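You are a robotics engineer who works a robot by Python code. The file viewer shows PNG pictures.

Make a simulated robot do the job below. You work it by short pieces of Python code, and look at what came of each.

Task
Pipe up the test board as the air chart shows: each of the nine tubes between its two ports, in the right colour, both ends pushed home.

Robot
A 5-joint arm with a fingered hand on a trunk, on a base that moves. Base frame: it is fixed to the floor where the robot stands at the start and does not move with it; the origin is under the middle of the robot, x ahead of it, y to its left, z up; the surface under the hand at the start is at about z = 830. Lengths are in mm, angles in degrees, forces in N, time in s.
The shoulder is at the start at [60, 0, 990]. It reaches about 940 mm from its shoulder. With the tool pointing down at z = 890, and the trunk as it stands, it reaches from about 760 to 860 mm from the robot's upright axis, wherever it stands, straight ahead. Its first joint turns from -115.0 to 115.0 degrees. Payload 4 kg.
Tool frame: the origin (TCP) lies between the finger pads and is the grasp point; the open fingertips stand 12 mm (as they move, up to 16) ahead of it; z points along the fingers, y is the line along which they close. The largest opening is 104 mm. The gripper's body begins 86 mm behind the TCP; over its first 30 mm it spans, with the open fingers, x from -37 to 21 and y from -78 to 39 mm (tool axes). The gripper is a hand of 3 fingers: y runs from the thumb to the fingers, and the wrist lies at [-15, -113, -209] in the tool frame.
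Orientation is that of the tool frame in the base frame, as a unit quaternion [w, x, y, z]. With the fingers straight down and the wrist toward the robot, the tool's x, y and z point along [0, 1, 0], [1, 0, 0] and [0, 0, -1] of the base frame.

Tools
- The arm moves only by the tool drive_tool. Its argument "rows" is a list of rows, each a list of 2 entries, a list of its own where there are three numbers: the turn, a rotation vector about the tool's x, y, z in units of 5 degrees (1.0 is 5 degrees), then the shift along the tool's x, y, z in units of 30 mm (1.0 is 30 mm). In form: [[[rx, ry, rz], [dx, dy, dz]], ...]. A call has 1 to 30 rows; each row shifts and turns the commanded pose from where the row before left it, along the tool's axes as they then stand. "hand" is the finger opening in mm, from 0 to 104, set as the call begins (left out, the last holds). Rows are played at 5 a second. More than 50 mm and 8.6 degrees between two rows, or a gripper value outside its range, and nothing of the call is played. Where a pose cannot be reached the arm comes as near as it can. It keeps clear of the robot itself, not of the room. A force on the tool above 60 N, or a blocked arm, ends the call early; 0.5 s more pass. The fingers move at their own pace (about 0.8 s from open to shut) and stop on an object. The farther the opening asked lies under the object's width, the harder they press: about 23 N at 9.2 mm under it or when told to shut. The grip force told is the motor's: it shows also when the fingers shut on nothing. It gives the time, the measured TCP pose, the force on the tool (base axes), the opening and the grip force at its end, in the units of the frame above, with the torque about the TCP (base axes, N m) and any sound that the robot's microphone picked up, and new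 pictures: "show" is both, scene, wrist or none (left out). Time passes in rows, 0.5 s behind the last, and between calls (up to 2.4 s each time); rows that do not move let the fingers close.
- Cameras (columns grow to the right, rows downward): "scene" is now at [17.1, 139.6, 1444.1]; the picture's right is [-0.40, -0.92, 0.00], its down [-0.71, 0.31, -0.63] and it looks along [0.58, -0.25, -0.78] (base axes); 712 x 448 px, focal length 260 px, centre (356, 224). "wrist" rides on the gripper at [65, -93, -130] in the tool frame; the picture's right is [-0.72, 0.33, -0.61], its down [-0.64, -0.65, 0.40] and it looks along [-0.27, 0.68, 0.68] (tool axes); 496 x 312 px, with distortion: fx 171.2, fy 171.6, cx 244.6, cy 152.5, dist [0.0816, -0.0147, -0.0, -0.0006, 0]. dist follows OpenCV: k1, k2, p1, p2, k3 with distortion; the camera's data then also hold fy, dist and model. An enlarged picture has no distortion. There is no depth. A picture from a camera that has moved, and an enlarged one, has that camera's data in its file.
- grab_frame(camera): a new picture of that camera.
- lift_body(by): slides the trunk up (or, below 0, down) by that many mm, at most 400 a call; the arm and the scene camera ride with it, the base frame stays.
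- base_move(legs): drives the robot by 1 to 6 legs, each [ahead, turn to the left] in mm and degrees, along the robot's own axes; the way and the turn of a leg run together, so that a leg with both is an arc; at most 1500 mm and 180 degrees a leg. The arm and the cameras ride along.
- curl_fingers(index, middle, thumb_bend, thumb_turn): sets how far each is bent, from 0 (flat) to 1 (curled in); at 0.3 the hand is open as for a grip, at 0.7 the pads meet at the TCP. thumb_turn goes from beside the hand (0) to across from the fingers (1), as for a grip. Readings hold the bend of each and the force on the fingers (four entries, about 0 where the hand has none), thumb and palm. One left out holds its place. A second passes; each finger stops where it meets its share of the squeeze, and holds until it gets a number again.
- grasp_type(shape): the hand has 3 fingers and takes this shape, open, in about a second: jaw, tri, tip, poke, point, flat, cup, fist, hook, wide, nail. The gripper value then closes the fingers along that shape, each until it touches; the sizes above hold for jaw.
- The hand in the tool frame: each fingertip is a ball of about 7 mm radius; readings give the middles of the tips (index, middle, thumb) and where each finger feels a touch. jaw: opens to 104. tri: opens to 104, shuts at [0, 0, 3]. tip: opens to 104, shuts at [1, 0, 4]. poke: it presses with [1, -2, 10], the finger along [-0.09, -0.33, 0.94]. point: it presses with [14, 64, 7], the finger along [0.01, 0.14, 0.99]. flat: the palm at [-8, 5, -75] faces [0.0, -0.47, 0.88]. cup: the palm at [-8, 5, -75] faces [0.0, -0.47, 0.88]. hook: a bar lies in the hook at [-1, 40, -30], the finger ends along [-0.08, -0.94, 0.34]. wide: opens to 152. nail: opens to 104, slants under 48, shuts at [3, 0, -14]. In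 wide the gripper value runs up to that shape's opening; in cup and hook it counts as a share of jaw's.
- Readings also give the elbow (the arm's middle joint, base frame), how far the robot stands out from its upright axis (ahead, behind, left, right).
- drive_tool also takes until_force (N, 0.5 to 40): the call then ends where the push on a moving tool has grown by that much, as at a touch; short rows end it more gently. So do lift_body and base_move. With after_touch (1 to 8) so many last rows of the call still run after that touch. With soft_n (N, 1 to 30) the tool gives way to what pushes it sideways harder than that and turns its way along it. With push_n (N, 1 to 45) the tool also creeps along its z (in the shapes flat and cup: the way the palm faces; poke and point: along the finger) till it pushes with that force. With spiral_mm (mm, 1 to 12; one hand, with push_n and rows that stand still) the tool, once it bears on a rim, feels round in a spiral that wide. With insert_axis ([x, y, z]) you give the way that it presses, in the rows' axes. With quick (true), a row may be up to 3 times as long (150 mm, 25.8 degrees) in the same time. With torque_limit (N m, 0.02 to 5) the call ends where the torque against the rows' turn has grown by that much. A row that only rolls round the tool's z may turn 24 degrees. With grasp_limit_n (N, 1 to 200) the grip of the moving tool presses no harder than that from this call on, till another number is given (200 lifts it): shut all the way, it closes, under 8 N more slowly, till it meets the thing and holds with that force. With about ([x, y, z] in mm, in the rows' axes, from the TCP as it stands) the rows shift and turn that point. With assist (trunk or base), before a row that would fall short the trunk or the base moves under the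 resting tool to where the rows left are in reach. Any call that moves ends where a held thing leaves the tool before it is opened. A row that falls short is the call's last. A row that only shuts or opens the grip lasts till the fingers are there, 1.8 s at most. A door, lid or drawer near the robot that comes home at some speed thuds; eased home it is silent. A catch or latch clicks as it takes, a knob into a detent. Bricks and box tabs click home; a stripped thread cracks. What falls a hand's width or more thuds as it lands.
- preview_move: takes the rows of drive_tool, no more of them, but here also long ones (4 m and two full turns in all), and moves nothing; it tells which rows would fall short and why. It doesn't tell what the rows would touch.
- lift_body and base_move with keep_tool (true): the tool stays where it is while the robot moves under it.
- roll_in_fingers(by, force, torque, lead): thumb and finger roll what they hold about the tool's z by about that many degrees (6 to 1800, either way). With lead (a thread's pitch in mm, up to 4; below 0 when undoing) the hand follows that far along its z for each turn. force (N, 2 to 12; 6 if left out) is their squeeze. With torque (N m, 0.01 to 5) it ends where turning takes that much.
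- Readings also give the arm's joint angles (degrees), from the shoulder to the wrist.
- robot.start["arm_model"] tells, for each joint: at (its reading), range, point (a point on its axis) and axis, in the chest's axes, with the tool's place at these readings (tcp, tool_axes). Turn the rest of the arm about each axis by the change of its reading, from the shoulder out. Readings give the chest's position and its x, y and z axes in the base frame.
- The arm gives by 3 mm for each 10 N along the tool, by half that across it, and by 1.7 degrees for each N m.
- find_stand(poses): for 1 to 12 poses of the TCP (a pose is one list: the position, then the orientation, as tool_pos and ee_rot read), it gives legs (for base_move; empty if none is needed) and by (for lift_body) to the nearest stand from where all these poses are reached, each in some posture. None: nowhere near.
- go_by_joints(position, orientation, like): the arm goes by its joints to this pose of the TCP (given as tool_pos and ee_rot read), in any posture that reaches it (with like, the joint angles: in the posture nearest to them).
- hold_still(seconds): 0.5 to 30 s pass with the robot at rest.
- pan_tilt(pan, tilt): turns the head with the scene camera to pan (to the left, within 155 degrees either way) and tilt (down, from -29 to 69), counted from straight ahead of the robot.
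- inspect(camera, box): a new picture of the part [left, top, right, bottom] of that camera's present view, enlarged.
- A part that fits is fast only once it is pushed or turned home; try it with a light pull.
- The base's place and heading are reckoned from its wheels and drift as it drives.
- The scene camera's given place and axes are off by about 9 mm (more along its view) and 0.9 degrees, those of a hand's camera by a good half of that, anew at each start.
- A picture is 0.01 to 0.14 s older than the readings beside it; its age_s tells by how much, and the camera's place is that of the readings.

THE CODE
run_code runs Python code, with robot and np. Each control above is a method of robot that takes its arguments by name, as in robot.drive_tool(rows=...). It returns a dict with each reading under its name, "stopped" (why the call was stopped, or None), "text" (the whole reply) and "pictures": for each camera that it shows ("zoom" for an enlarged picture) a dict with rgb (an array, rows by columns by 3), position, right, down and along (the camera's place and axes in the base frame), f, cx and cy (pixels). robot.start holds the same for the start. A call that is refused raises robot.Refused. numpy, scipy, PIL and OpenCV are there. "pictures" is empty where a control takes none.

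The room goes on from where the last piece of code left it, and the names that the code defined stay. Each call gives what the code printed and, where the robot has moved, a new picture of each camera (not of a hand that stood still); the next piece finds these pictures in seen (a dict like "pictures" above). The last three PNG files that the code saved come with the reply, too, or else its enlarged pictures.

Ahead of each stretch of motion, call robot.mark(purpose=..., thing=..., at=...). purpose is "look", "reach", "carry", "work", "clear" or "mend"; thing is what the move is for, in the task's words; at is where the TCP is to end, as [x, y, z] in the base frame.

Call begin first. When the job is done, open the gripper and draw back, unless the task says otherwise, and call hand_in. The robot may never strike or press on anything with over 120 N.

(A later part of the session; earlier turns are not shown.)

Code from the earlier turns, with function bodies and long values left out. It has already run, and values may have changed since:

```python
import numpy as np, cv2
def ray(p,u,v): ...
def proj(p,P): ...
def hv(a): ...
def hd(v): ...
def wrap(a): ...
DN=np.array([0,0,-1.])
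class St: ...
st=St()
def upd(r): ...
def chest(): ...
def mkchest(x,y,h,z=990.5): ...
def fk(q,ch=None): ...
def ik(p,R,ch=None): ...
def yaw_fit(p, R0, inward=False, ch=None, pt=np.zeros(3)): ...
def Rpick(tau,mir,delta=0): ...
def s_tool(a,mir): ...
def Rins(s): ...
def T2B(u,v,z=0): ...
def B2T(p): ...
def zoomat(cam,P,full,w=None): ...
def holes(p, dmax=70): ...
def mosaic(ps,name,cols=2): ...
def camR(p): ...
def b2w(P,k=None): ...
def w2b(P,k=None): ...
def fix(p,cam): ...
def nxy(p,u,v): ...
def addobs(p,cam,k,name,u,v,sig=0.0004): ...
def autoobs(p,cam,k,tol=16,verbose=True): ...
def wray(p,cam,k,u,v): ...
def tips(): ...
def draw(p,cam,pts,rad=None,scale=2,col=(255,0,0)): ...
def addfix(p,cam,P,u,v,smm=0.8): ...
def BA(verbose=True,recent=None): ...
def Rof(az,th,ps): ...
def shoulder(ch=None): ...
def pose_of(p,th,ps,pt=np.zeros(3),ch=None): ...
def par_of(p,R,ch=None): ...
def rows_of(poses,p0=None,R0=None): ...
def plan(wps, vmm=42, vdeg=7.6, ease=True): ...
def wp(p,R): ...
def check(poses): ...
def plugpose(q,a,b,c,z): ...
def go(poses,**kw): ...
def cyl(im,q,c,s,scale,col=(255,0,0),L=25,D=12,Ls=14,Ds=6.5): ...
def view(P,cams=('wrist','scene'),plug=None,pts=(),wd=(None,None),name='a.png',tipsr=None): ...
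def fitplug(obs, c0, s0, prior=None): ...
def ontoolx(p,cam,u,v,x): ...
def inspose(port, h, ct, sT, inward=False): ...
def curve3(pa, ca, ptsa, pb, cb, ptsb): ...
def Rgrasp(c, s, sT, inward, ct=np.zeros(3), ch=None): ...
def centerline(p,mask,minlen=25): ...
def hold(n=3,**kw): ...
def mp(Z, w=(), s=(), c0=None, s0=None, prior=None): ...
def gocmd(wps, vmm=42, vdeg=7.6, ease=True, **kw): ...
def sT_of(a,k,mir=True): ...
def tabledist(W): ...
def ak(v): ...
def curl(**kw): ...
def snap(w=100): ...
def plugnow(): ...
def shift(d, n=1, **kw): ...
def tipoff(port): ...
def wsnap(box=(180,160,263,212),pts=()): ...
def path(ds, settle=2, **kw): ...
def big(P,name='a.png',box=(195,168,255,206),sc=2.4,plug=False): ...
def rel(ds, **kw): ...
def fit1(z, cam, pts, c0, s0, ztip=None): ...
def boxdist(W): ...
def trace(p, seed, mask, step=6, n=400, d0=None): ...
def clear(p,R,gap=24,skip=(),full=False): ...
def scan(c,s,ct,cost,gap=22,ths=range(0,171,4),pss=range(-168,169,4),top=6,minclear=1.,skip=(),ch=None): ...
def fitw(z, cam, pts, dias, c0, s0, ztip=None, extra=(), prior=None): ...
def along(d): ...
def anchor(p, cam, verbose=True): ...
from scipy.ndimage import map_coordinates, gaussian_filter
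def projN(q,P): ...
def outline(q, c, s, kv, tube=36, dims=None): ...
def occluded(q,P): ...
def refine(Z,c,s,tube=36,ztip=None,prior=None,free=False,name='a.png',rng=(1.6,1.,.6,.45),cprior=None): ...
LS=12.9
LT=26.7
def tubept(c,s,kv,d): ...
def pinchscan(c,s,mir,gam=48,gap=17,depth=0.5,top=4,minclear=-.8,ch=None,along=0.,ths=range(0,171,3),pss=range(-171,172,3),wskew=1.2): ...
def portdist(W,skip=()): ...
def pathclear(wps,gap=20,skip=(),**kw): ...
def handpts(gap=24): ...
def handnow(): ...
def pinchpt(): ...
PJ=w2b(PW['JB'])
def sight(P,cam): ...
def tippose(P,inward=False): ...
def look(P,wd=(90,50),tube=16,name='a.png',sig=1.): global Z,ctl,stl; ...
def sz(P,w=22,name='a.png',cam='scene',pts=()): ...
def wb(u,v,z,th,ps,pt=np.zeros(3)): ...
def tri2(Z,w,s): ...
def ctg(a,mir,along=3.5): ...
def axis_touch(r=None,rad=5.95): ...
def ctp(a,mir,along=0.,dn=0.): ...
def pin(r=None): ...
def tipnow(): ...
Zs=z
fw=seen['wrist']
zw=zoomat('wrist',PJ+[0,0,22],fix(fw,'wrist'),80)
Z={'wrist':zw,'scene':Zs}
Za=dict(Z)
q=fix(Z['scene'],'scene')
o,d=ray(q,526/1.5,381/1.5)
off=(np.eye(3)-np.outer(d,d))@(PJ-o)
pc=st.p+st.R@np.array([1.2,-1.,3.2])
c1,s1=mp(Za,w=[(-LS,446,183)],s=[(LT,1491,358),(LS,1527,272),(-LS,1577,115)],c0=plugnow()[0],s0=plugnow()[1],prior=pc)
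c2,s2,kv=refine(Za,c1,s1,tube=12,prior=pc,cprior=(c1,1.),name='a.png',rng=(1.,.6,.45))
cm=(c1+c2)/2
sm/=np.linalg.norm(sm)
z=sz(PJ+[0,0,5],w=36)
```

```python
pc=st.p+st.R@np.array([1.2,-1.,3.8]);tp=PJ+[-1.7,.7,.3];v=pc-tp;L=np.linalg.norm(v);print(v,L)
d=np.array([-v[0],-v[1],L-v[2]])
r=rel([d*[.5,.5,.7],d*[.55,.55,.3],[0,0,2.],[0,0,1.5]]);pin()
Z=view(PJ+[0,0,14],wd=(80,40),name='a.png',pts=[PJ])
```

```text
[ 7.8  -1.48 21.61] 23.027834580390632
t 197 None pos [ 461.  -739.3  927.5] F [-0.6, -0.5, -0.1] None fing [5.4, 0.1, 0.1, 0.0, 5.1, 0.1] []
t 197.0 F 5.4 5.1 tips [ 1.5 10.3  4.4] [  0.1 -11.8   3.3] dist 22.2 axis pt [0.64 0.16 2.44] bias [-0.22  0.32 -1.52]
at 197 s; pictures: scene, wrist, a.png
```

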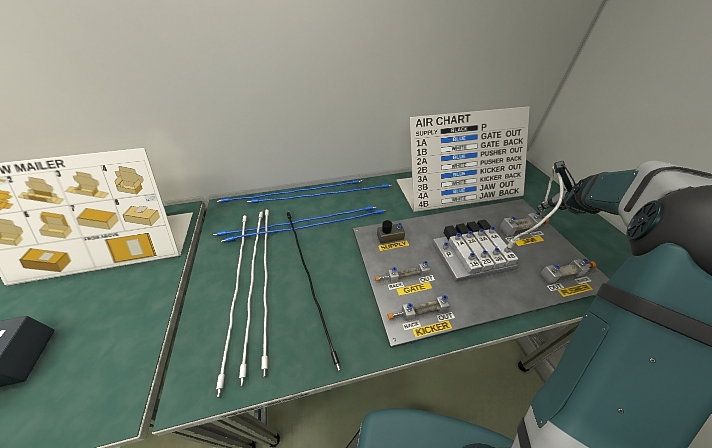

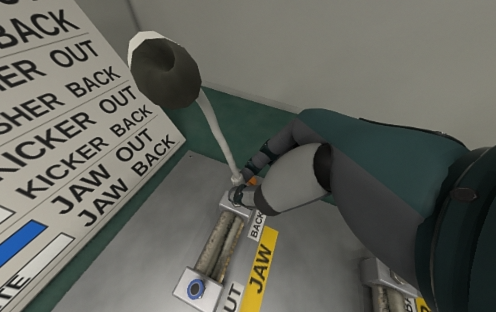

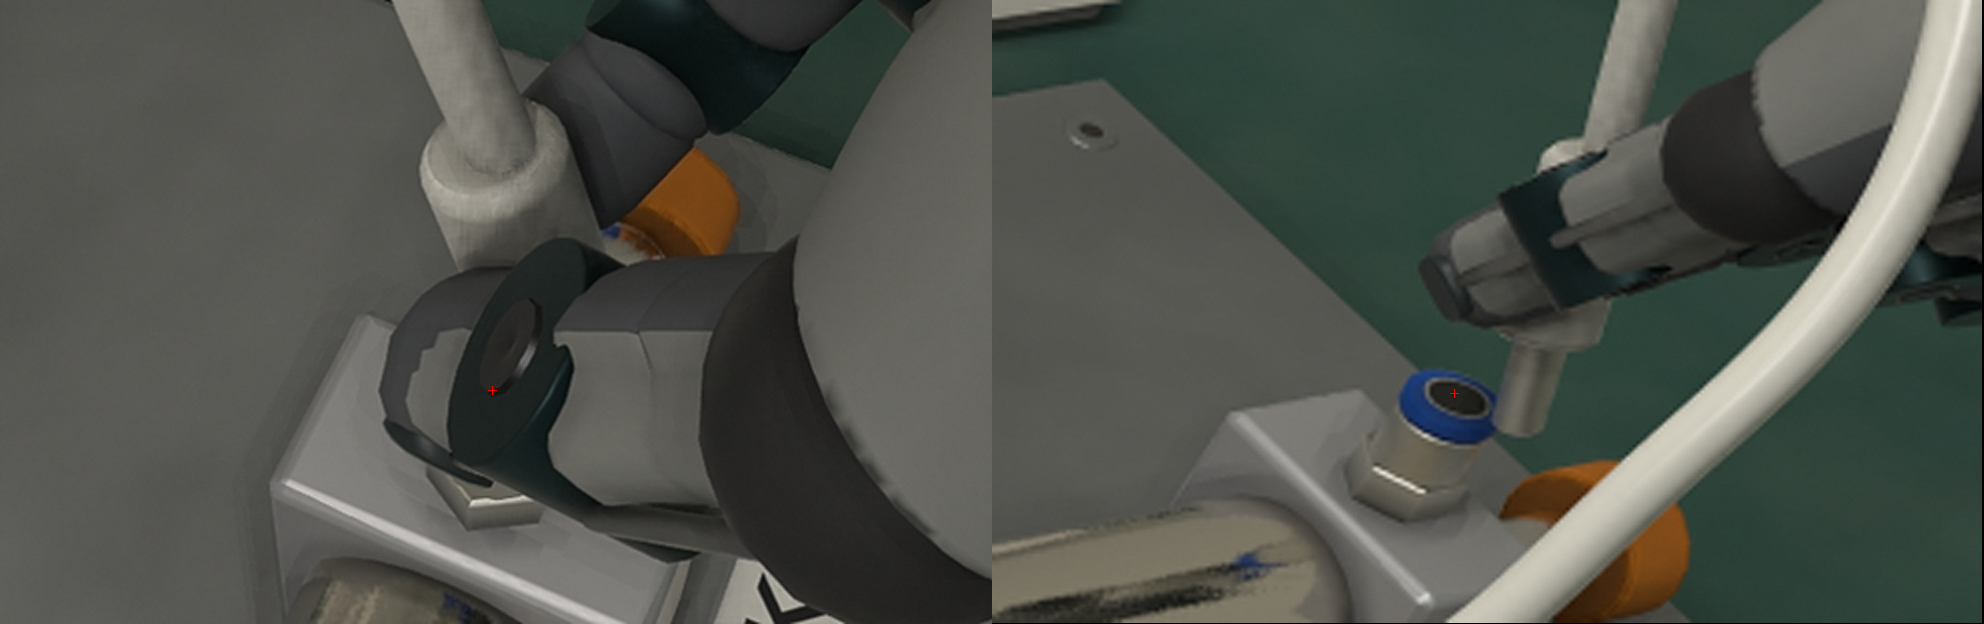

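```python
def anch(Z,P,uv):
    q=fix(Z['scene'],'scene');o,d=ray(q,(uv[0]-992)/1.39,uv[1]/1.39);off=(np.eye(3)-np.outer(d,d))@(P-o)
    Za=dict(Z);Za['scene']=dict(Z['scene']);Za['scene']['position']=np.array(Z['scene']['position'])+off;print('anchor',off);return Za
Za=anch(Z,PJ,(1457,397))
pc=st.p+st.R@np.array([.8,-.7,3.8])
c1,s1=mp(Za,w=[(-LS,494,153)],s=[(LT,1518,422),(LS,1546,326),(-LS,1590,165)],c0=pc,s0=np.array([-.33,.05,-.94]),prior=pc)
c2,s2,kv=refine(Za,c1,s1,tube=12,prior=pc,cprior=(c1,1.),name='a.png',rng=(1.,.6,.45))
for c_,s_ in ((c1,s1),(c2,s2)):
    t=c_+LT*s_
    print('tool',st.R.T@(c_-st.p),np.round(ak(st.R.T@s_)),'tip-port',t-PJ,'tilt %.1f'%np.degrees(np.arccos(-s_[2])),s_,'pinch along',(pc-c_)@s_)
```

```text
anchor [0.44 0.06 0.22]
fit cost 7.6
c [ 465.49 -739.79  927.6 ] s [-0.26 -0.01 -0.97] hd -177 pitch -75
cost 20 n [26, 40] c [ 465.3  -740.11  927.86] hd 160 pitch -69 sd [0.2  0.46 0.45] [0.2 1.6] 
tool [3.78 0.19 2.47] [-50.   6.] tip-port [-8.71  0.65  3.34] tilt 15.0 [-0.26 -0.01 -0.97] pinch along 3.005067070953162
tool [3.8  0.5  2.14] [-54.  -1.] tip-port [-10.84   3.93   4.41] tilt 20.6 [-0.33  0.12 -0.94] pinch along 3.4305222937341444
at 197 s; pictures: a.png
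```

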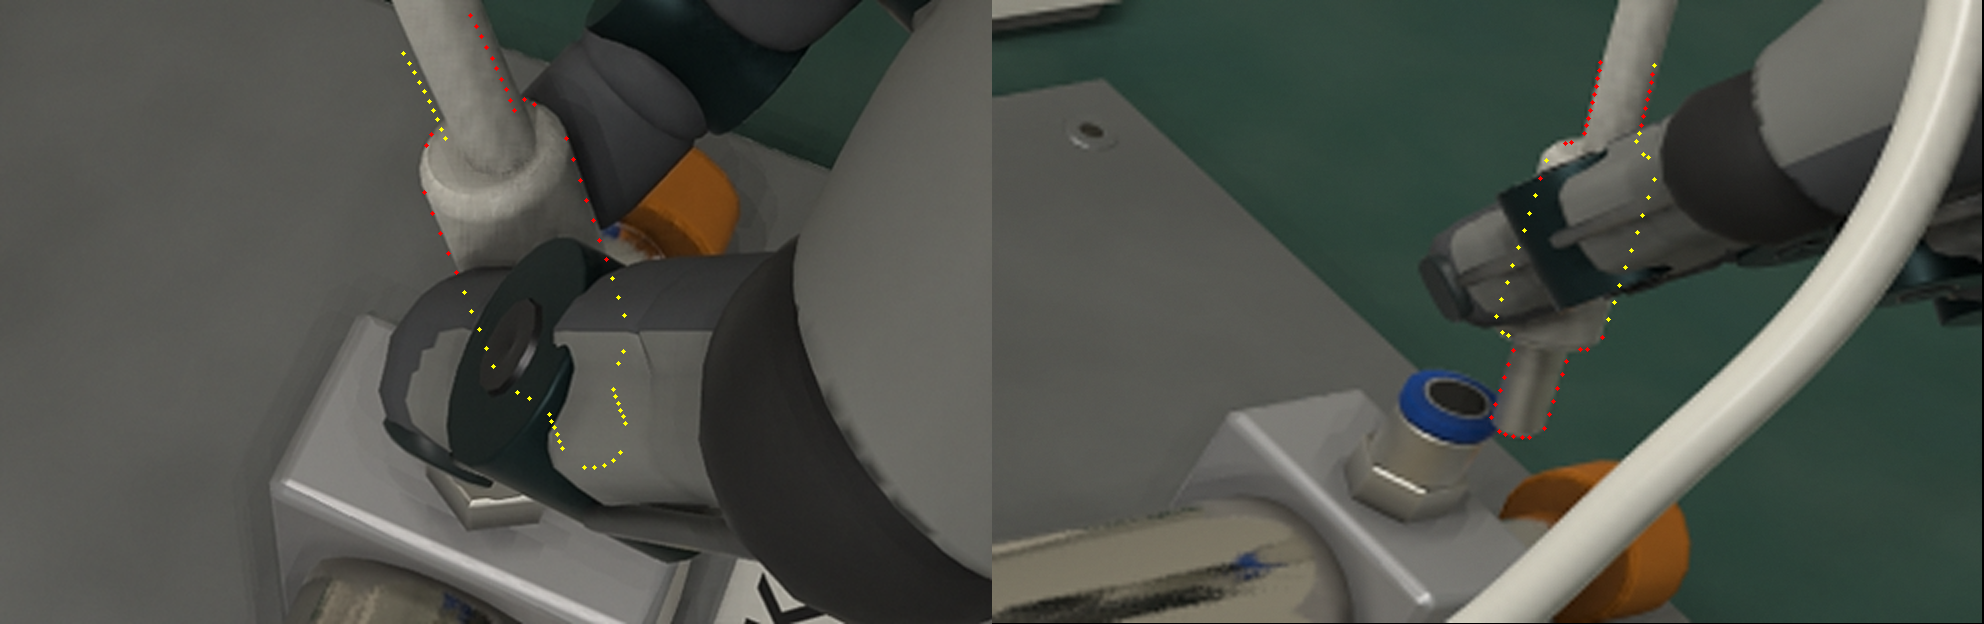

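```python
cm=(c1+c2)/2;sm=s1*.45+s2*.55;sm/=np.linalg.norm(sm);ctl=st.R.T@(cm-st.p);stl=st.R.T@sm
AOFF=np.array([.46,.05,.24]);SFULL=seen['scene']
def miss(P,w=36,name='a.png',tube=8,upd_=True):
    # scene zoom; returns the tip's offset from the sight line to P
    global ctl,Zm
    z=zoomat('scene',P+[0,0,10],fix(SFULL,'scene'),w);z=dict(z);z['position']=np.array(z['position'])+AOFF;Zm=z
    c0,s0=plugnow();c,s,kv=refine({'scene':z},c0,s0,tube=tube,name=name,rng=(1.6,1.,.6,.45))
    o=fix(z,'scene')['position'];t=c+LT*s;t0=c0+LT*s0;dr=(t-o)/np.linalg.norm(t-o);t=o+dr*((t0-o)@dr)
    d=(P-o)/np.linalg.norm(P-o);e=(t-P)-d*((t-P)@d);rt=np.cross(d,[0,0,1]);rt/=np.linalg.norm(rt);up=np.cross(rt,d)
    if upd_: ctl=ctl+st.R.T@(t-t0)
    print('right %.2f up %.2f along %.2f  height %.1f  side tilt %.1f'%(e@rt,e@up,(t-P)@d,t[2]-P[2],np.degrees(np.arcsin(s@rt))),'shift in hand',t-t0);return e,d,t
d=sight(PJ,'scene');T=PJ-d*6.5
pI,RI=tippose(T);print(wp(pI,RI),clear(pI-[0,0,17],RI,10,skip=('JB',)))
st.cmd=None
r=gocmd([wp(pI,RI)],vmm=10,vdeg=6);pin()
e,d,t=miss(PJ)
```

```text
[ 460.9  -734.77  927.19   30.85   66.97] (11.7, [-11.0, 14.0, 8.0])
t 198 stop None pos [ 461.2 -733.2  928. ] err [0.3  1.57 0.81] rot err 0.2 F [0.0, -0.7, 0.7] gap 7.7 grip 5.7
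t 198.4 F 5.3 5.1 tips [ 1.5 10.3  4.4] [  0.1 -11.8   3.3] dist 22.2 axis pt [1.51 0.25 2.28] bias [ 0.51  0.31 -1.74]
cost 6 n [42] c [ 461.99 -728.84  933.26] hd 165 pitch -86 sd [2.58 5.08 3.56] [1.1 0.7] 
right 0.71 up -1.12 along -8.06  height 3.5  side tilt 2.8 shift in hand [-1.8  -0.26 -0.87]
at 198 s; pictures: scene, wrist, a.png
```

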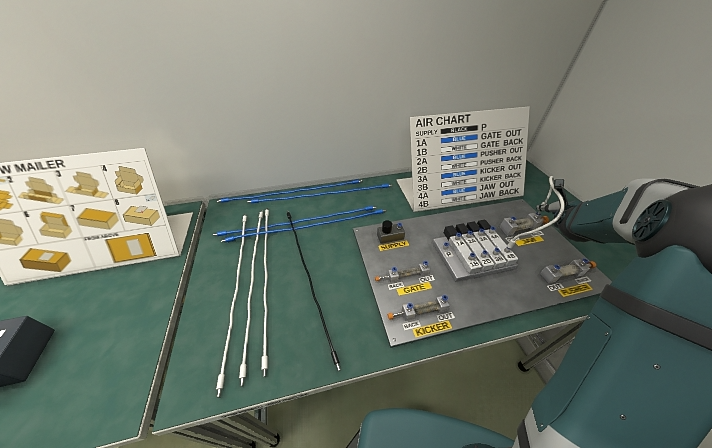

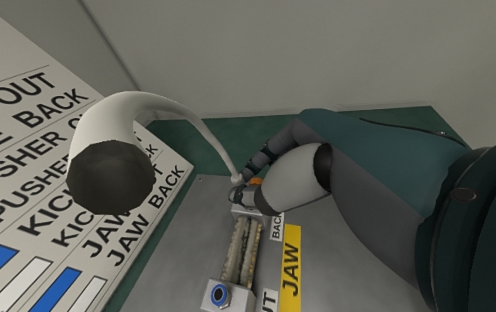

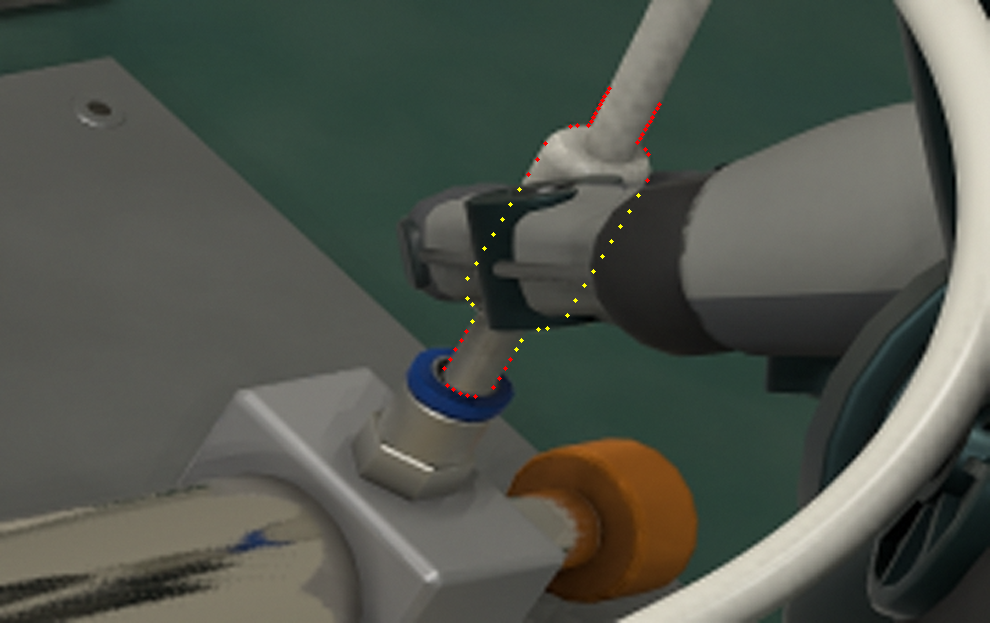

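```python
al=(t-PJ)@d
r=rel([-e+d*(-4-al)]);e,d,t=miss(PJ,name='c.png');al=(t-PJ)@d
if np.linalg.norm(e)>.45:
    r=rel([-e*.9+d*.7]);e,d,t=miss(PJ,name='b.png');al=(t-PJ)@d
r=rel([-e*.9+d*(-al)*.5,d*(1.2-al*.5)]);e,d,t=miss(PJ);pin()
```

```text
t 200 None pos [ 464.2 -738.4  926.4] F [0.9, 0.2, 0.5] None fing [5.4, 0.0, 0.0, 0.0, 5.0, 0.0] []
cost 5 n [20] c [ 463.12 -734.26  926.13] hd -58 pitch -75 sd [3.47 6.84 4.85] [0.8 0.7] 
right 0.14 up 1.15 along -2.19  height 2.2  side tilt -1.5 shift in hand [ 0.28 -0.03  0.23]
t 201 None pos [ 464.4 -738.6  926.6] F [0.0, -1.3, 0.3] None fing [5.4, 0.0, 0.1, 0.0, 5.1, 0.1] []
cost 4 n [19] c [ 462.06 -734.01  925.91] hd -50 pitch -75 sd [3.6  7.05 5.19] [4.9 3.1] 
right 0.13 up 0.35 along -2.07  height 1.4  side tilt -3.3 shift in hand [-0.36  0.51 -0.93]
t 204 None pos [ 465.9 -741.   923.2] F [0.3, -1.4, 0.2] None fing [5.1, 0.1, 0.1, 0.0, 5.4, 0.0] []
cost 7 n [21] c [ 463.31 -736.34  925.39] hd -58 pitch -82 sd [3.4  6.7  4.73] [2.6 1.3] 
right 1.22 up -0.63 along 2.18  height -1.7  side tilt -0.8 shift in hand [-1.07 -0.7   0.23]
t 204.2 F 5.1 5.4 tips [ 1.5 10.3  4.4] [  1.2 -11.    2.3] dist 21.4 axis pt [0.01 0.27 2.95] bias [-1.38  0.24 -0.51]
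at 204 s; pictures: scene, wrist, c.png, b.png, a.png
```

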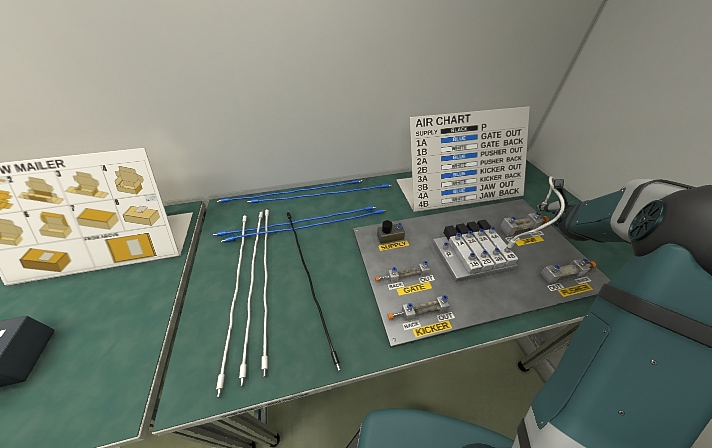

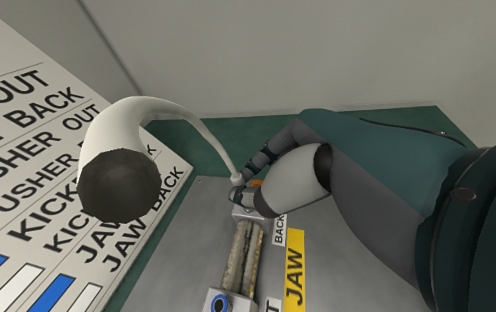

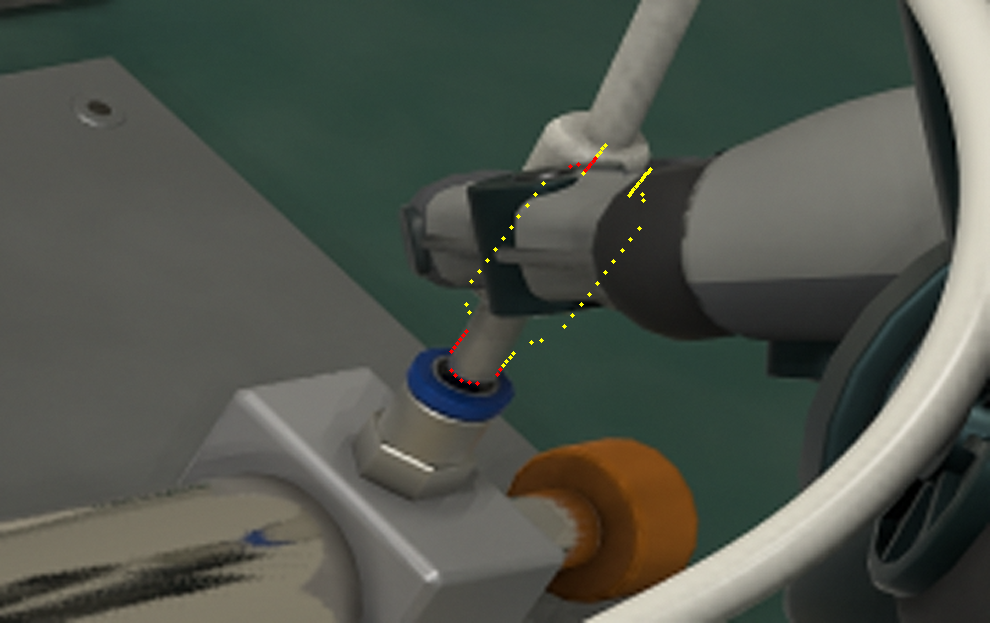

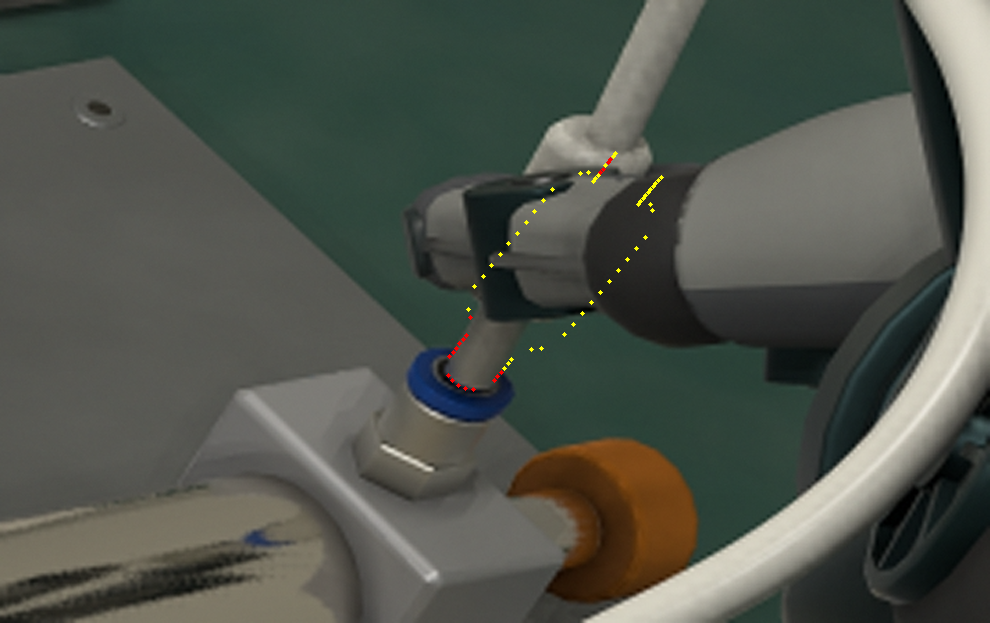

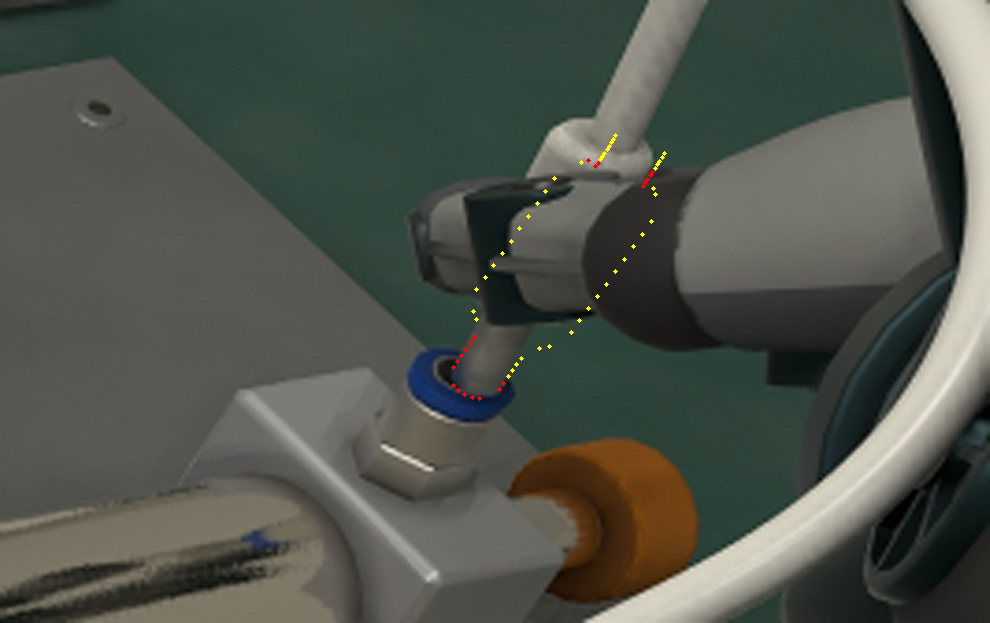

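```python
LP=23.2
def pinchc():
    F=np.array(st.r['fingertips'],float);return st.p+st.R@((F[0]+F[2])/2)
def miss(P,w=36,name='a.png',tube=8):
    global ctl,stl,Zm
    z=zoomat('scene',P+[0,0,10],fix(SFULL,'scene'),w);z=dict(z);z['position']=np.array(z['position'])+AOFF;Zm=z
    c0,s0=plugnow();c,s,kv=refine({'scene':z},c0,s0,tube=tube,name=name,rng=(1.6,1.,.6,.45),prior=pinchc(),cprior=(c0,.5))
    o=fix(z,'scene')['position'];t=c+LT*s;dr=(t-o)/np.linalg.norm(t-o);pc=pinchc();b=(pc-o)@dr;h2=LP**2-(np.sum((pc-o)**2)-b*b)
    t=o+dr*(b+np.sqrt(max(h2,0)));s=(t-pc)/np.linalg.norm(t-pc);stl=st.R.T@s;ctl=st.R.T@(t-LT*s-st.p)
    d=(P-o)/np.linalg.norm(P-o);e=(t-P)-d*((t-P)@d);rt=np.cross(d,[0,0,1]);rt/=np.linalg.norm(rt);up=np.cross(rt,d)
    print('right %.2f up %.2f along %.2f  height %.1f  s'%(e@rt,e@up,(t-P)@d,t[2]-P[2]),s,'a,k',np.round(ak(stl)));return e,d,t
pc=pinchc();t=PJ+e+d*(-2.2);s_=(t-pc)/np.linalg.norm(t-pc);print(np.linalg.norm(t-pc));stl=st.R.T@s_;ctl=st.R.T@(t-LT*s_-st.p)
r=rel([-d*1.5+[0,0,1.],-e],grasp_limit_n=11);pin();e,d,t=miss(PJ)
```

```text
23.516321355382164
t 205 None pos [ 464.  -741.3  927. ] F [-0.4, 0.1, 0.1] None fing [9.8, 0.0, 0.0, 0.0, 9.6, 0.1] []
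t 204.9 F 9.8 9.6 tips [ 1.5 10.3  4.4] [  0.3 -11.1   3.2] dist 21.5 axis pt [ 0.14 -0.05  1.98] bias [-0.81  0.3  -1.94]
cost 10 n [41] c [ 468.14 -740.26  927.76] hd 154 pitch -79 sd [0.51 1.   0.7 ] [0.3 0.9] 
right 2.03 up 0.27 along -9.30  height 5.4  s [-0.24  0.28 -0.93] a,k [-69. -11.]
at 205 s; pictures: scene, wrist, a.png
```

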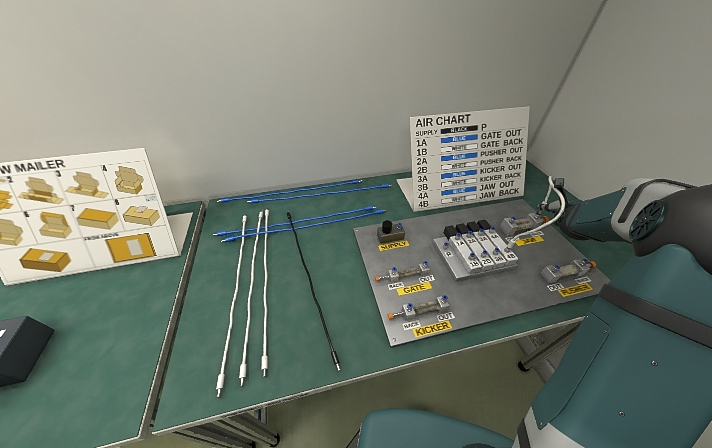

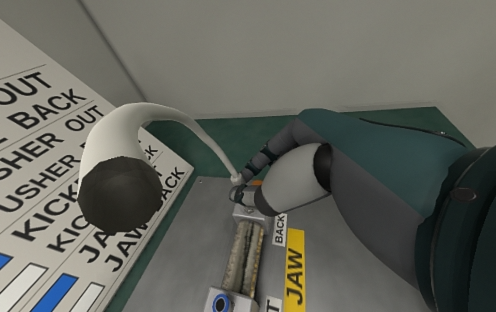

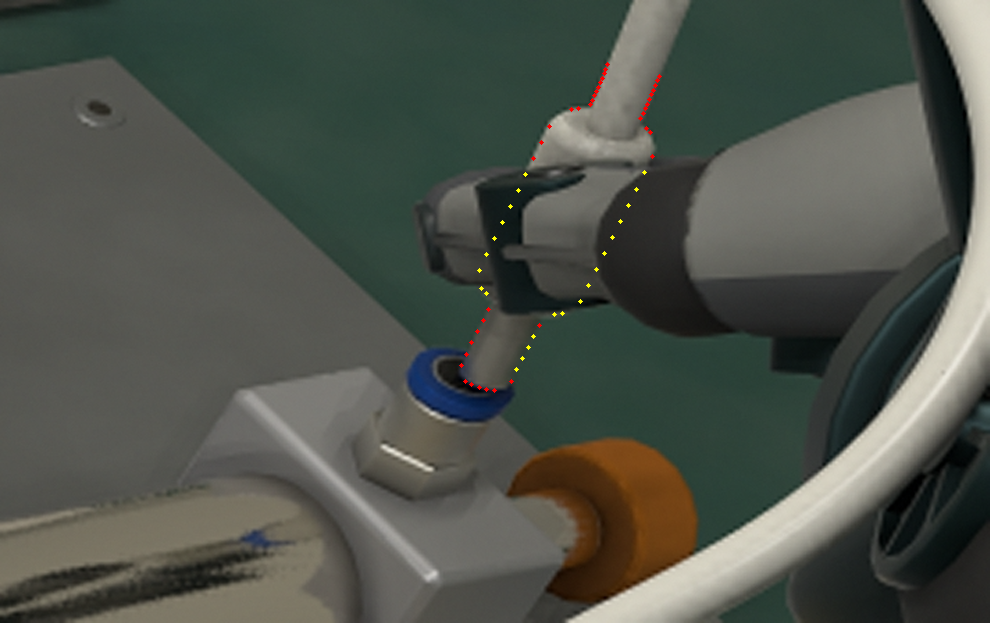

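```python
class TR: pass
TR.c,TR.s,_=refine({'scene':Zm},*plugnow(),tube=8,name=None,prior=pinchc(),rng=(1.6,1.,.6,.45))
def see(P,w=36,name='a.png',tube=8):
    global Zm
    z=zoomat('scene',P+[0,0,10],fix(SFULL,'scene'),w);z=dict(z);z['position']=np.array(z['position'])+AOFF;Zm=z
    o=fix(z,'scene')['position'];d=(P-o)/np.linalg.norm(P-o);rt=np.cross(d,[0,0,1]);rt/=np.linalg.norm(rt);up=np.cross(rt,d)
    best=None
    import io,contextlib
    for dx,dy in ((0,0),(1.2,0),(-1.2,0),(0,1.2),(0,-1.2)):
        with contextlib.redirect_stdout(io.StringIO()): c,s,kv=refine({'scene':z},TR.c+dx*rt+dy*up,TR.s,tube=tube,name=None,rng=(1.2,.7,.45))
        sc=edgescore(z,c,s,tube)
        if best is None or sc>best[0]: best=(sc,c,s)
    with contextlib.redirect_stdout(io.StringIO()): c,s,kv=refine({'scene':z},best[1],best[2],tube=tube,name=name,rng=(.45,))
    t=c+LT*s;dr=(t-o)/np.linalg.norm(t-o);t0=TR.c+LT*TR.s;t=o+dr*((t0-o)@dr);TR.c=t-LT*s;TR.s=s
    e=(t-P)-d*((t-P)@d)
    print('right %.2f up %.2f along %.2f side tilt %.1f score %.1f'%(e@rt,e@up,(t-P)@d,np.degrees(np.arcsin(s@rt)),best[0]));return e,d,t
def edgescore(z,c,s,tube,cam='scene'):
    q=fix(z,cam);im=np.sqrt(z['rgb'].astype(float)+4);G=[gaussian_filter(im[...,i],.8) for i in range(3)]
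    P,I,tag=outline(q,c,s,np.zeros(3),tube,None);U=projN(q,P);N=U-projN(q,I);N/=np.linalg.norm(N,axis=1)[:,None]
    g=np.sqrt(sum((map_coordinates(ch,(U+.8*N).T[::-1],order=1)-map_coordinates(ch,(U-.8*N).T[::-1],order=1))**2 for ch in G))
    return np.minimum(g,2.5)[~occluded(q,P)].sum()
def step(ds,**kw):
    r=rel(ds,**kw);TR.c=TR.c+np.sum(ds,axis=0);return r
t=TR.c+LT*TR.s;o=fix(Zm,'scene')['position'];dr=(t-o)/np.linalg.norm(t-o);TR.c+=dr*(-5.5-(t-PJ)@d)
step([-e*1.05]);e,d,t=see(PJ,name='b.png')
if np.linalg.norm(e)>.5: step([-e]);e,d,t=see(PJ)
pin()
```

```text
cost 7 n [35] c [ 469.63 -742.54  927.73] hd 128 pitch -48 sd [0.36 0.72 0.6 ] [1.8 7.4] 
t 208 None pos [ 465.8 -739.7  925. ] F [0.5, -0.7, 0.9] None fing [9.8, 0.1, 0.0, 0.0, 9.6, 0.0] []
right 0.96 up 0.13 along -5.50 side tilt 7.8 score 79.6
t 211 None pos [ 468.5 -738.3  927.1] F [0.1, -1.5, 0.2] None fing [9.8, 0.0, 0.1, 0.0, 9.6, 0.0] []
right -0.60 up -0.16 along -5.50 side tilt 7.4 score 74.4
t 210.6 F 9.8 9.6 tips [ 1.5 10.3  4.4] [  0.9 -11.    3.9] dist 21.3 axis pt [1.16 0.09 2.25] bias [-0.08  0.08 -2.  ]
at 211 s; pictures: scene, wrist, b.png, a.png
```

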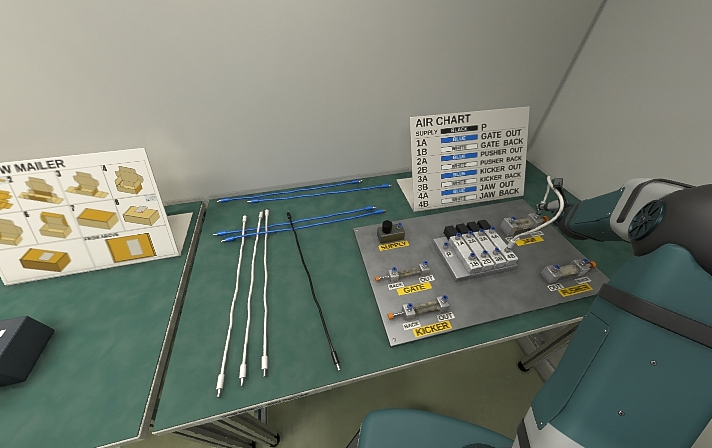

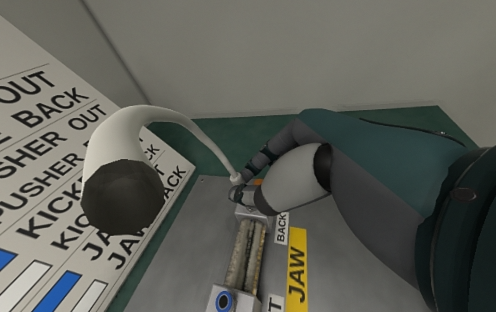

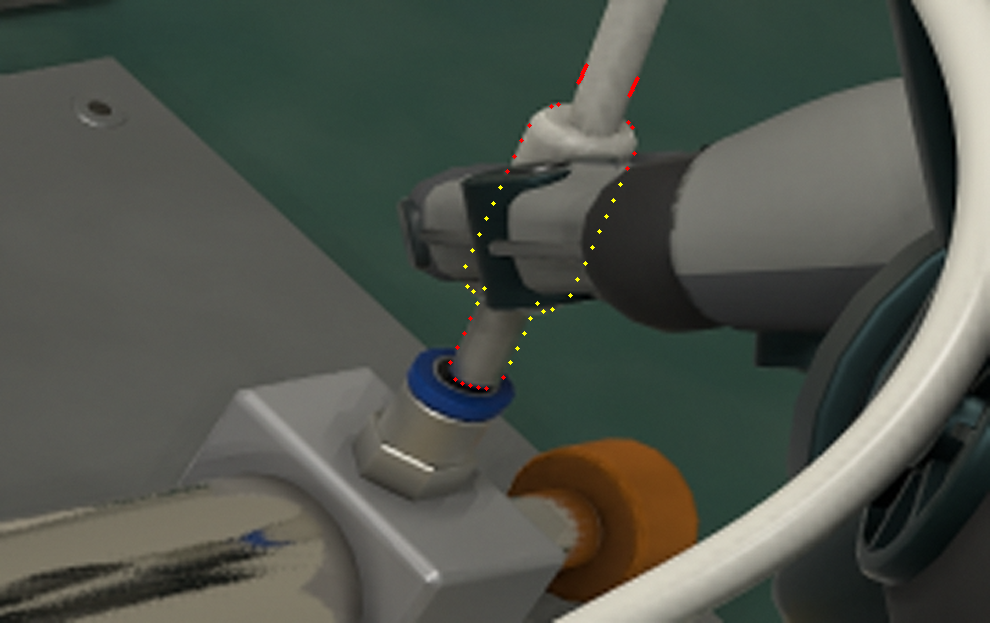

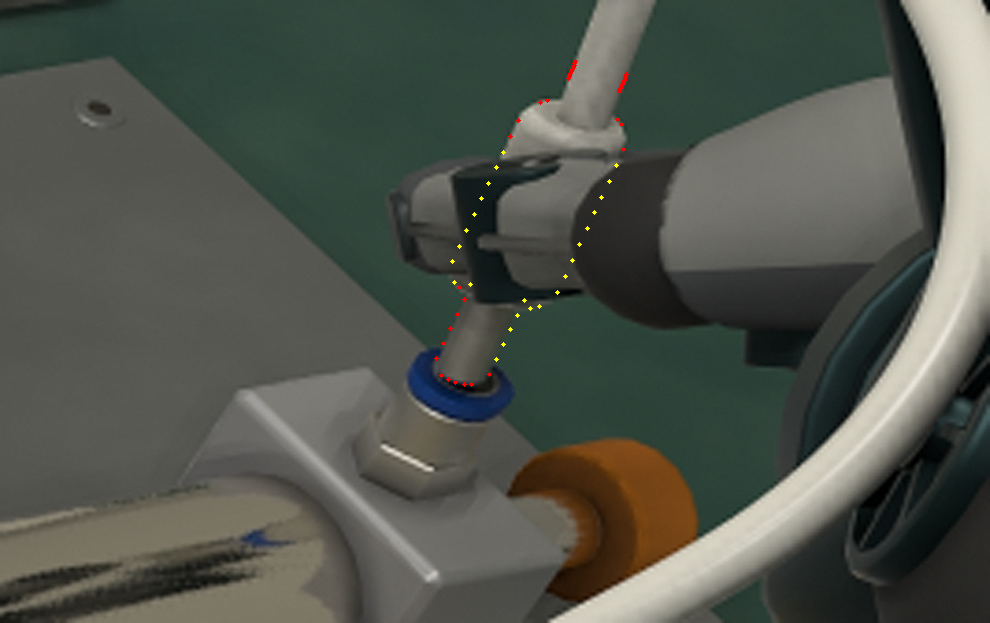

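```python
rt=np.cross(d,[0,0,1]);rt/=np.linalg.norm(rt)
step([-e+d*3.5+rt*.3]);e,d,t=see(PJ,name='b.png')
if abs(e@rt)<1.3:
    step([-e*.8+d*1.5,d*2.]);e,d,t=see(PJ)
pin()
```

```text
t 214 None pos [ 469.1 -741.4  924. ] F [-0.5, -0.5, 0.5] None fing [10.3, 0.1, 0.0, 0.1, 10.5, 0.1] []
right -0.19 up -0.63 along -2.00 side tilt 9.3 score 64.8
t 214 None pos [ 469.7 -744.   922.8] F [0.3, 0.5, 2.6] None fing [9.8, 0.0, 0.0, 0.1, 11.2, 0.0] []
right 0.05 up -0.66 along 1.50 side tilt 8.3 score 60.0
t 214.5 F 9.8 11.2 tips [2.1 8.8 4. ] [  1.2 -11.9   3.7] dist 20.7 axis pt [ 3.52 -0.66  2.23] bias [ 1.95 -0.03 -1.65]
at 214 s; pictures: scene, wrist, b.png, a.png
```

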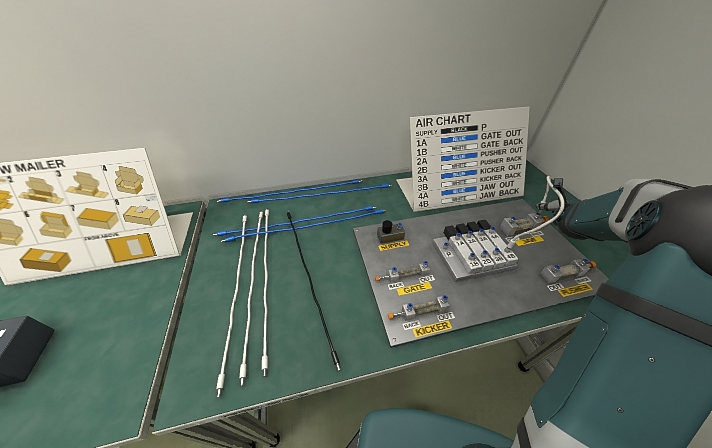

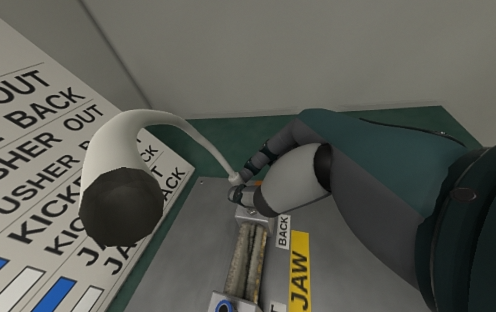

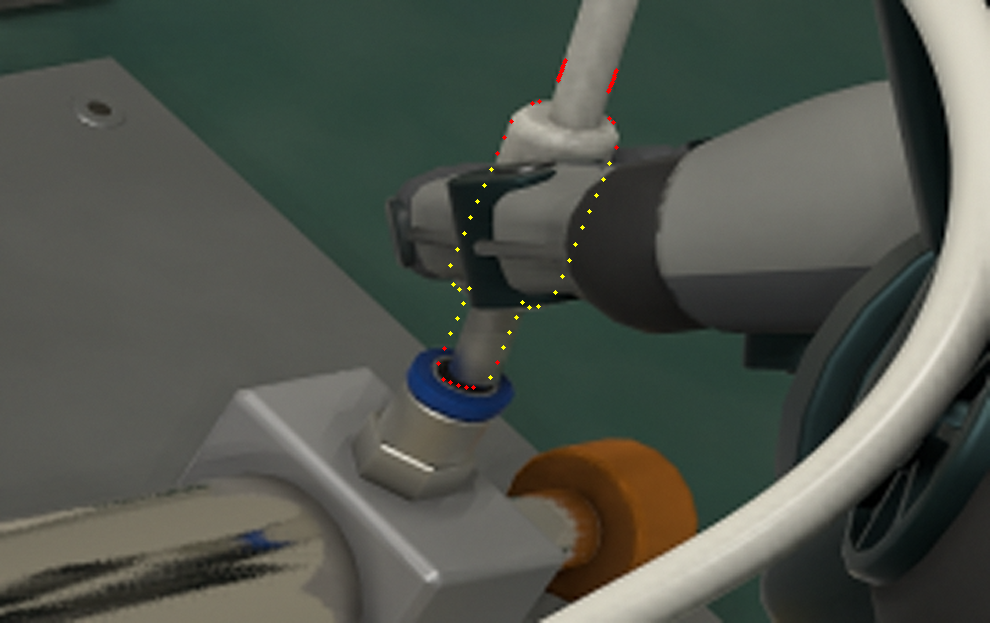

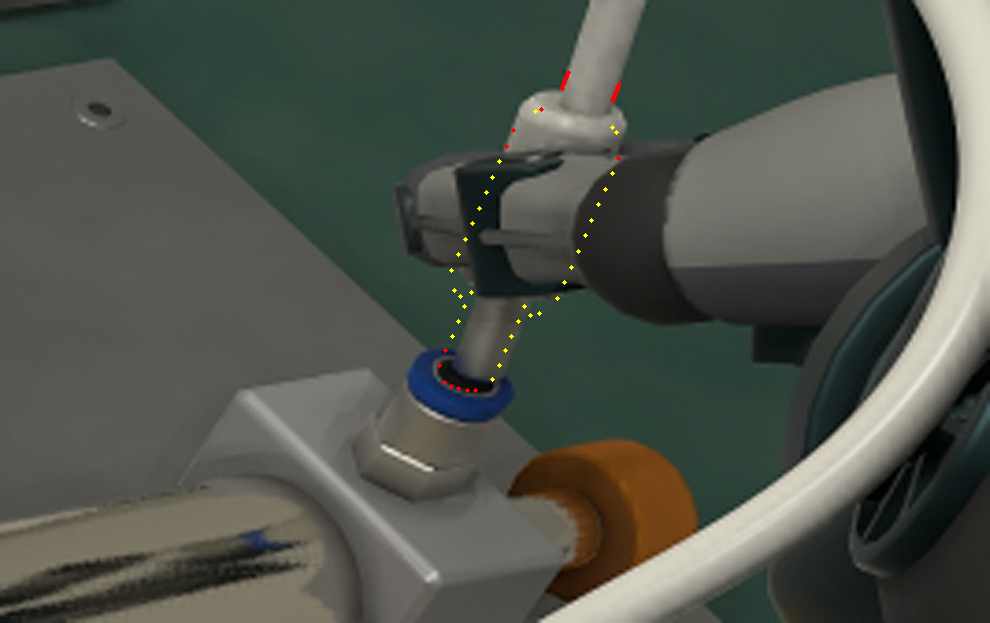

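```python
def tz(P,name='a.png',w=20):
    z=zoomat('scene',P+[0,0,6],fix(SFULL,'scene'),w);z=dict(z);z['position']=np.array(z['position'])+AOFF;q=fix(z,'scene')
    im=cv2.resize(z['rgb'],None,fx=1.39,fy=1.39,interpolation=cv2.INTER_CUBIC);return im,q
i0,q=tz(PJ)
r=rel([[0,0,2.5],[0,0,2.]]);i1,q=tz(PJ)
r=rel([[-.4,1.9,0],[-.4,1.8,0]]);i2,q=tz(PJ);pin()
mosaic([i[100:520,250:750] for i in (i0,i1,i2)],'a.png',3)
o=proj(q,PJ)*1.39;print(o-[250,100],[proj(q,PJ+np.array(d_))*1.39-o for d_ in np.eye(3)])
```

```text
t 215 None pos [ 468.7 -745.6  925.8] F [0.2, 0.2, -0.1] None fing [10.5, 0.0, 0.0, 0.0, 10.4, 0.0] []
t 216 None pos [ 469.7 -741.3  926.3] F [-1.2, 0.9, 0.3] None fing [10.3, 0.0, 0.0, 0.0, 10.5, 0.1] []
t 215.9 F 10.3 10.5 tips [2.1 8.8 4. ] [  1.2 -11.9   3.7] dist 20.7 axis pt [ 2.02 -0.43  2.97] bias [ 0.44  0.04 -0.96]
[236.78 252.81] [array([-5.89, -4.7 ]), array([-5.7 ,  1.66]), array([ 3.67, -5.41])]
at 216 s; pictures: scene, wrist, a.png
```

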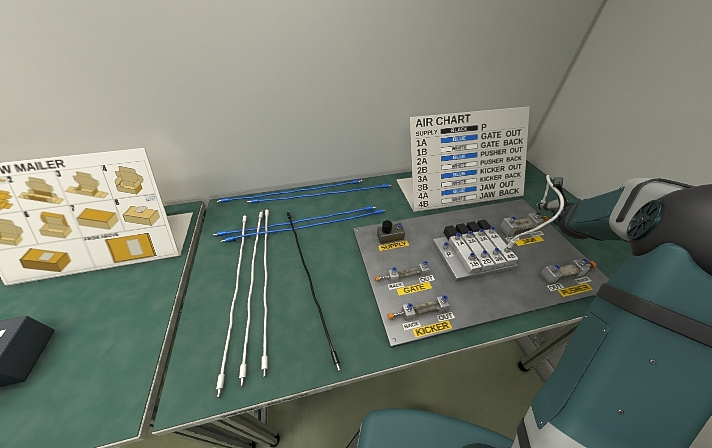

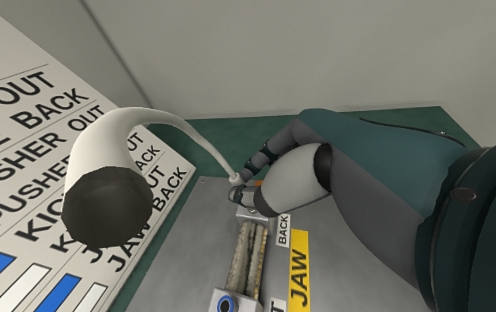

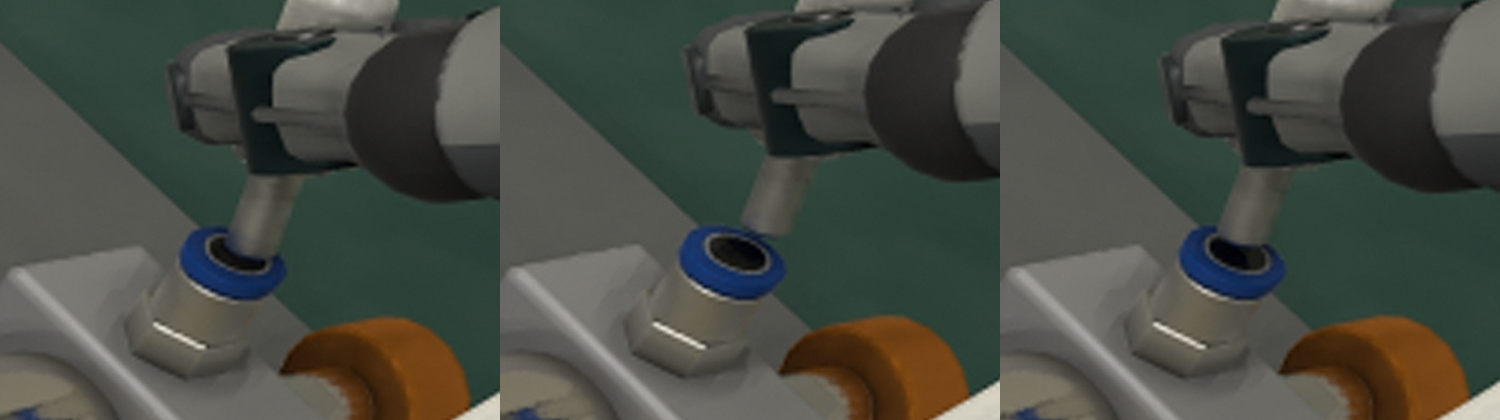

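```python
def ring(im,q,C,s,rad,sc,col,off):
    e1=np.cross(s,[.1,1,.2]);e1/=np.linalg.norm(e1);e2=np.cross(s,e1)
    for a in np.linspace(0,6.283,28):
        u=(proj(q,C+rad*(np.cos(a)*e1+np.sin(a)*e2))+.5)*1.39;cv2.circle(im,tuple(np.round((u-off)*sc).astype(int).tolist()),1,col,-1)
sT=np.array([-.22,.08,-.97]);ims=[];off=np.array([430,290])
for im,C_ in ((i0,PJ+[.3,-3.3,.2]),(i2,PJ+[0,0,4.2])):
    a=cv2.resize(im[290:390,430:560],None,fx=6,fy=6,interpolation=cv2.INTER_CUBIC).copy();ring(a,q,C_,sT,2.9,6,(255,0,0),off);ring(a,q,PJ,DN,3.6,6,(0,255,0),off);ims.append(a)
mosaic(ims,'a.png')
```

```text
at 216 s; pictures: a.png
```

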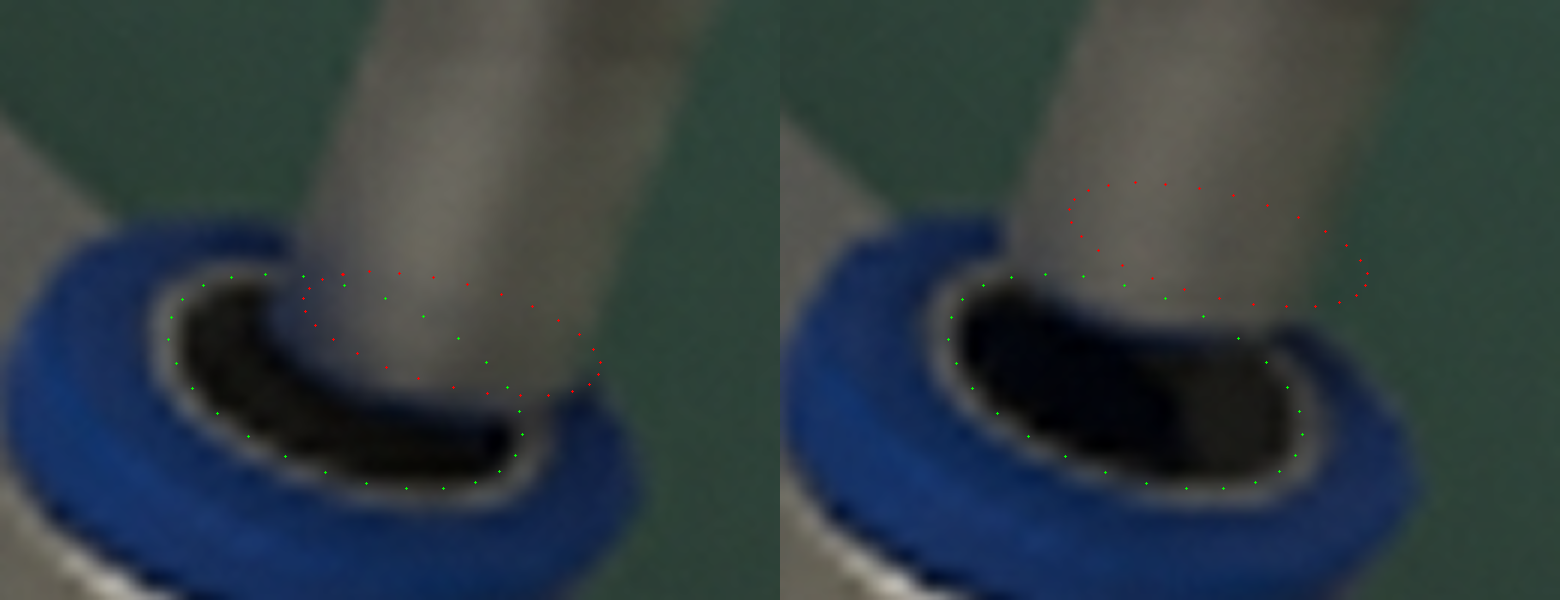

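```python
def bigtip(P,h,sT,name='a.png'):
    im,q=tz(P);o=np.round(proj(q,P)*1.39).astype(int);off=o-[60,70]
    a=cv2.resize(im[off[1]:off[1]+100,off[0]:off[0]+130],None,fx=6,fy=6,interpolation=cv2.INTER_CUBIC).copy();ring(a,q,P+[0,0,h],sT,2.9,6,(255,0,0),off);ring(a,q,P,DN,3.6,6,(0,255,0),off)
    mosaic([a,im[:600,150:850]],name);return q
r=rel([[.3,-1.4,-1.4],[.1,-.6,-1.4]]);q=bigtip(PJ,1.4,sT);pin()
```

```text
t 217 None pos [ 469.8 -743.   923.4] F [0.7, 1.3, 1.2] None fing [10.3, 0.0, 0.0, 0.0, 10.7, 0.0] []
t 216.6 F 10.3 10.7 tips [2.1 8.8 4. ] [  1.2 -11.9   3.7] dist 20.7 axis pt [ 1.79 -0.99  2.31] bias [ 0.18  0.02 -1.59]
at 217 s; pictures: scene, wrist, a.png
```

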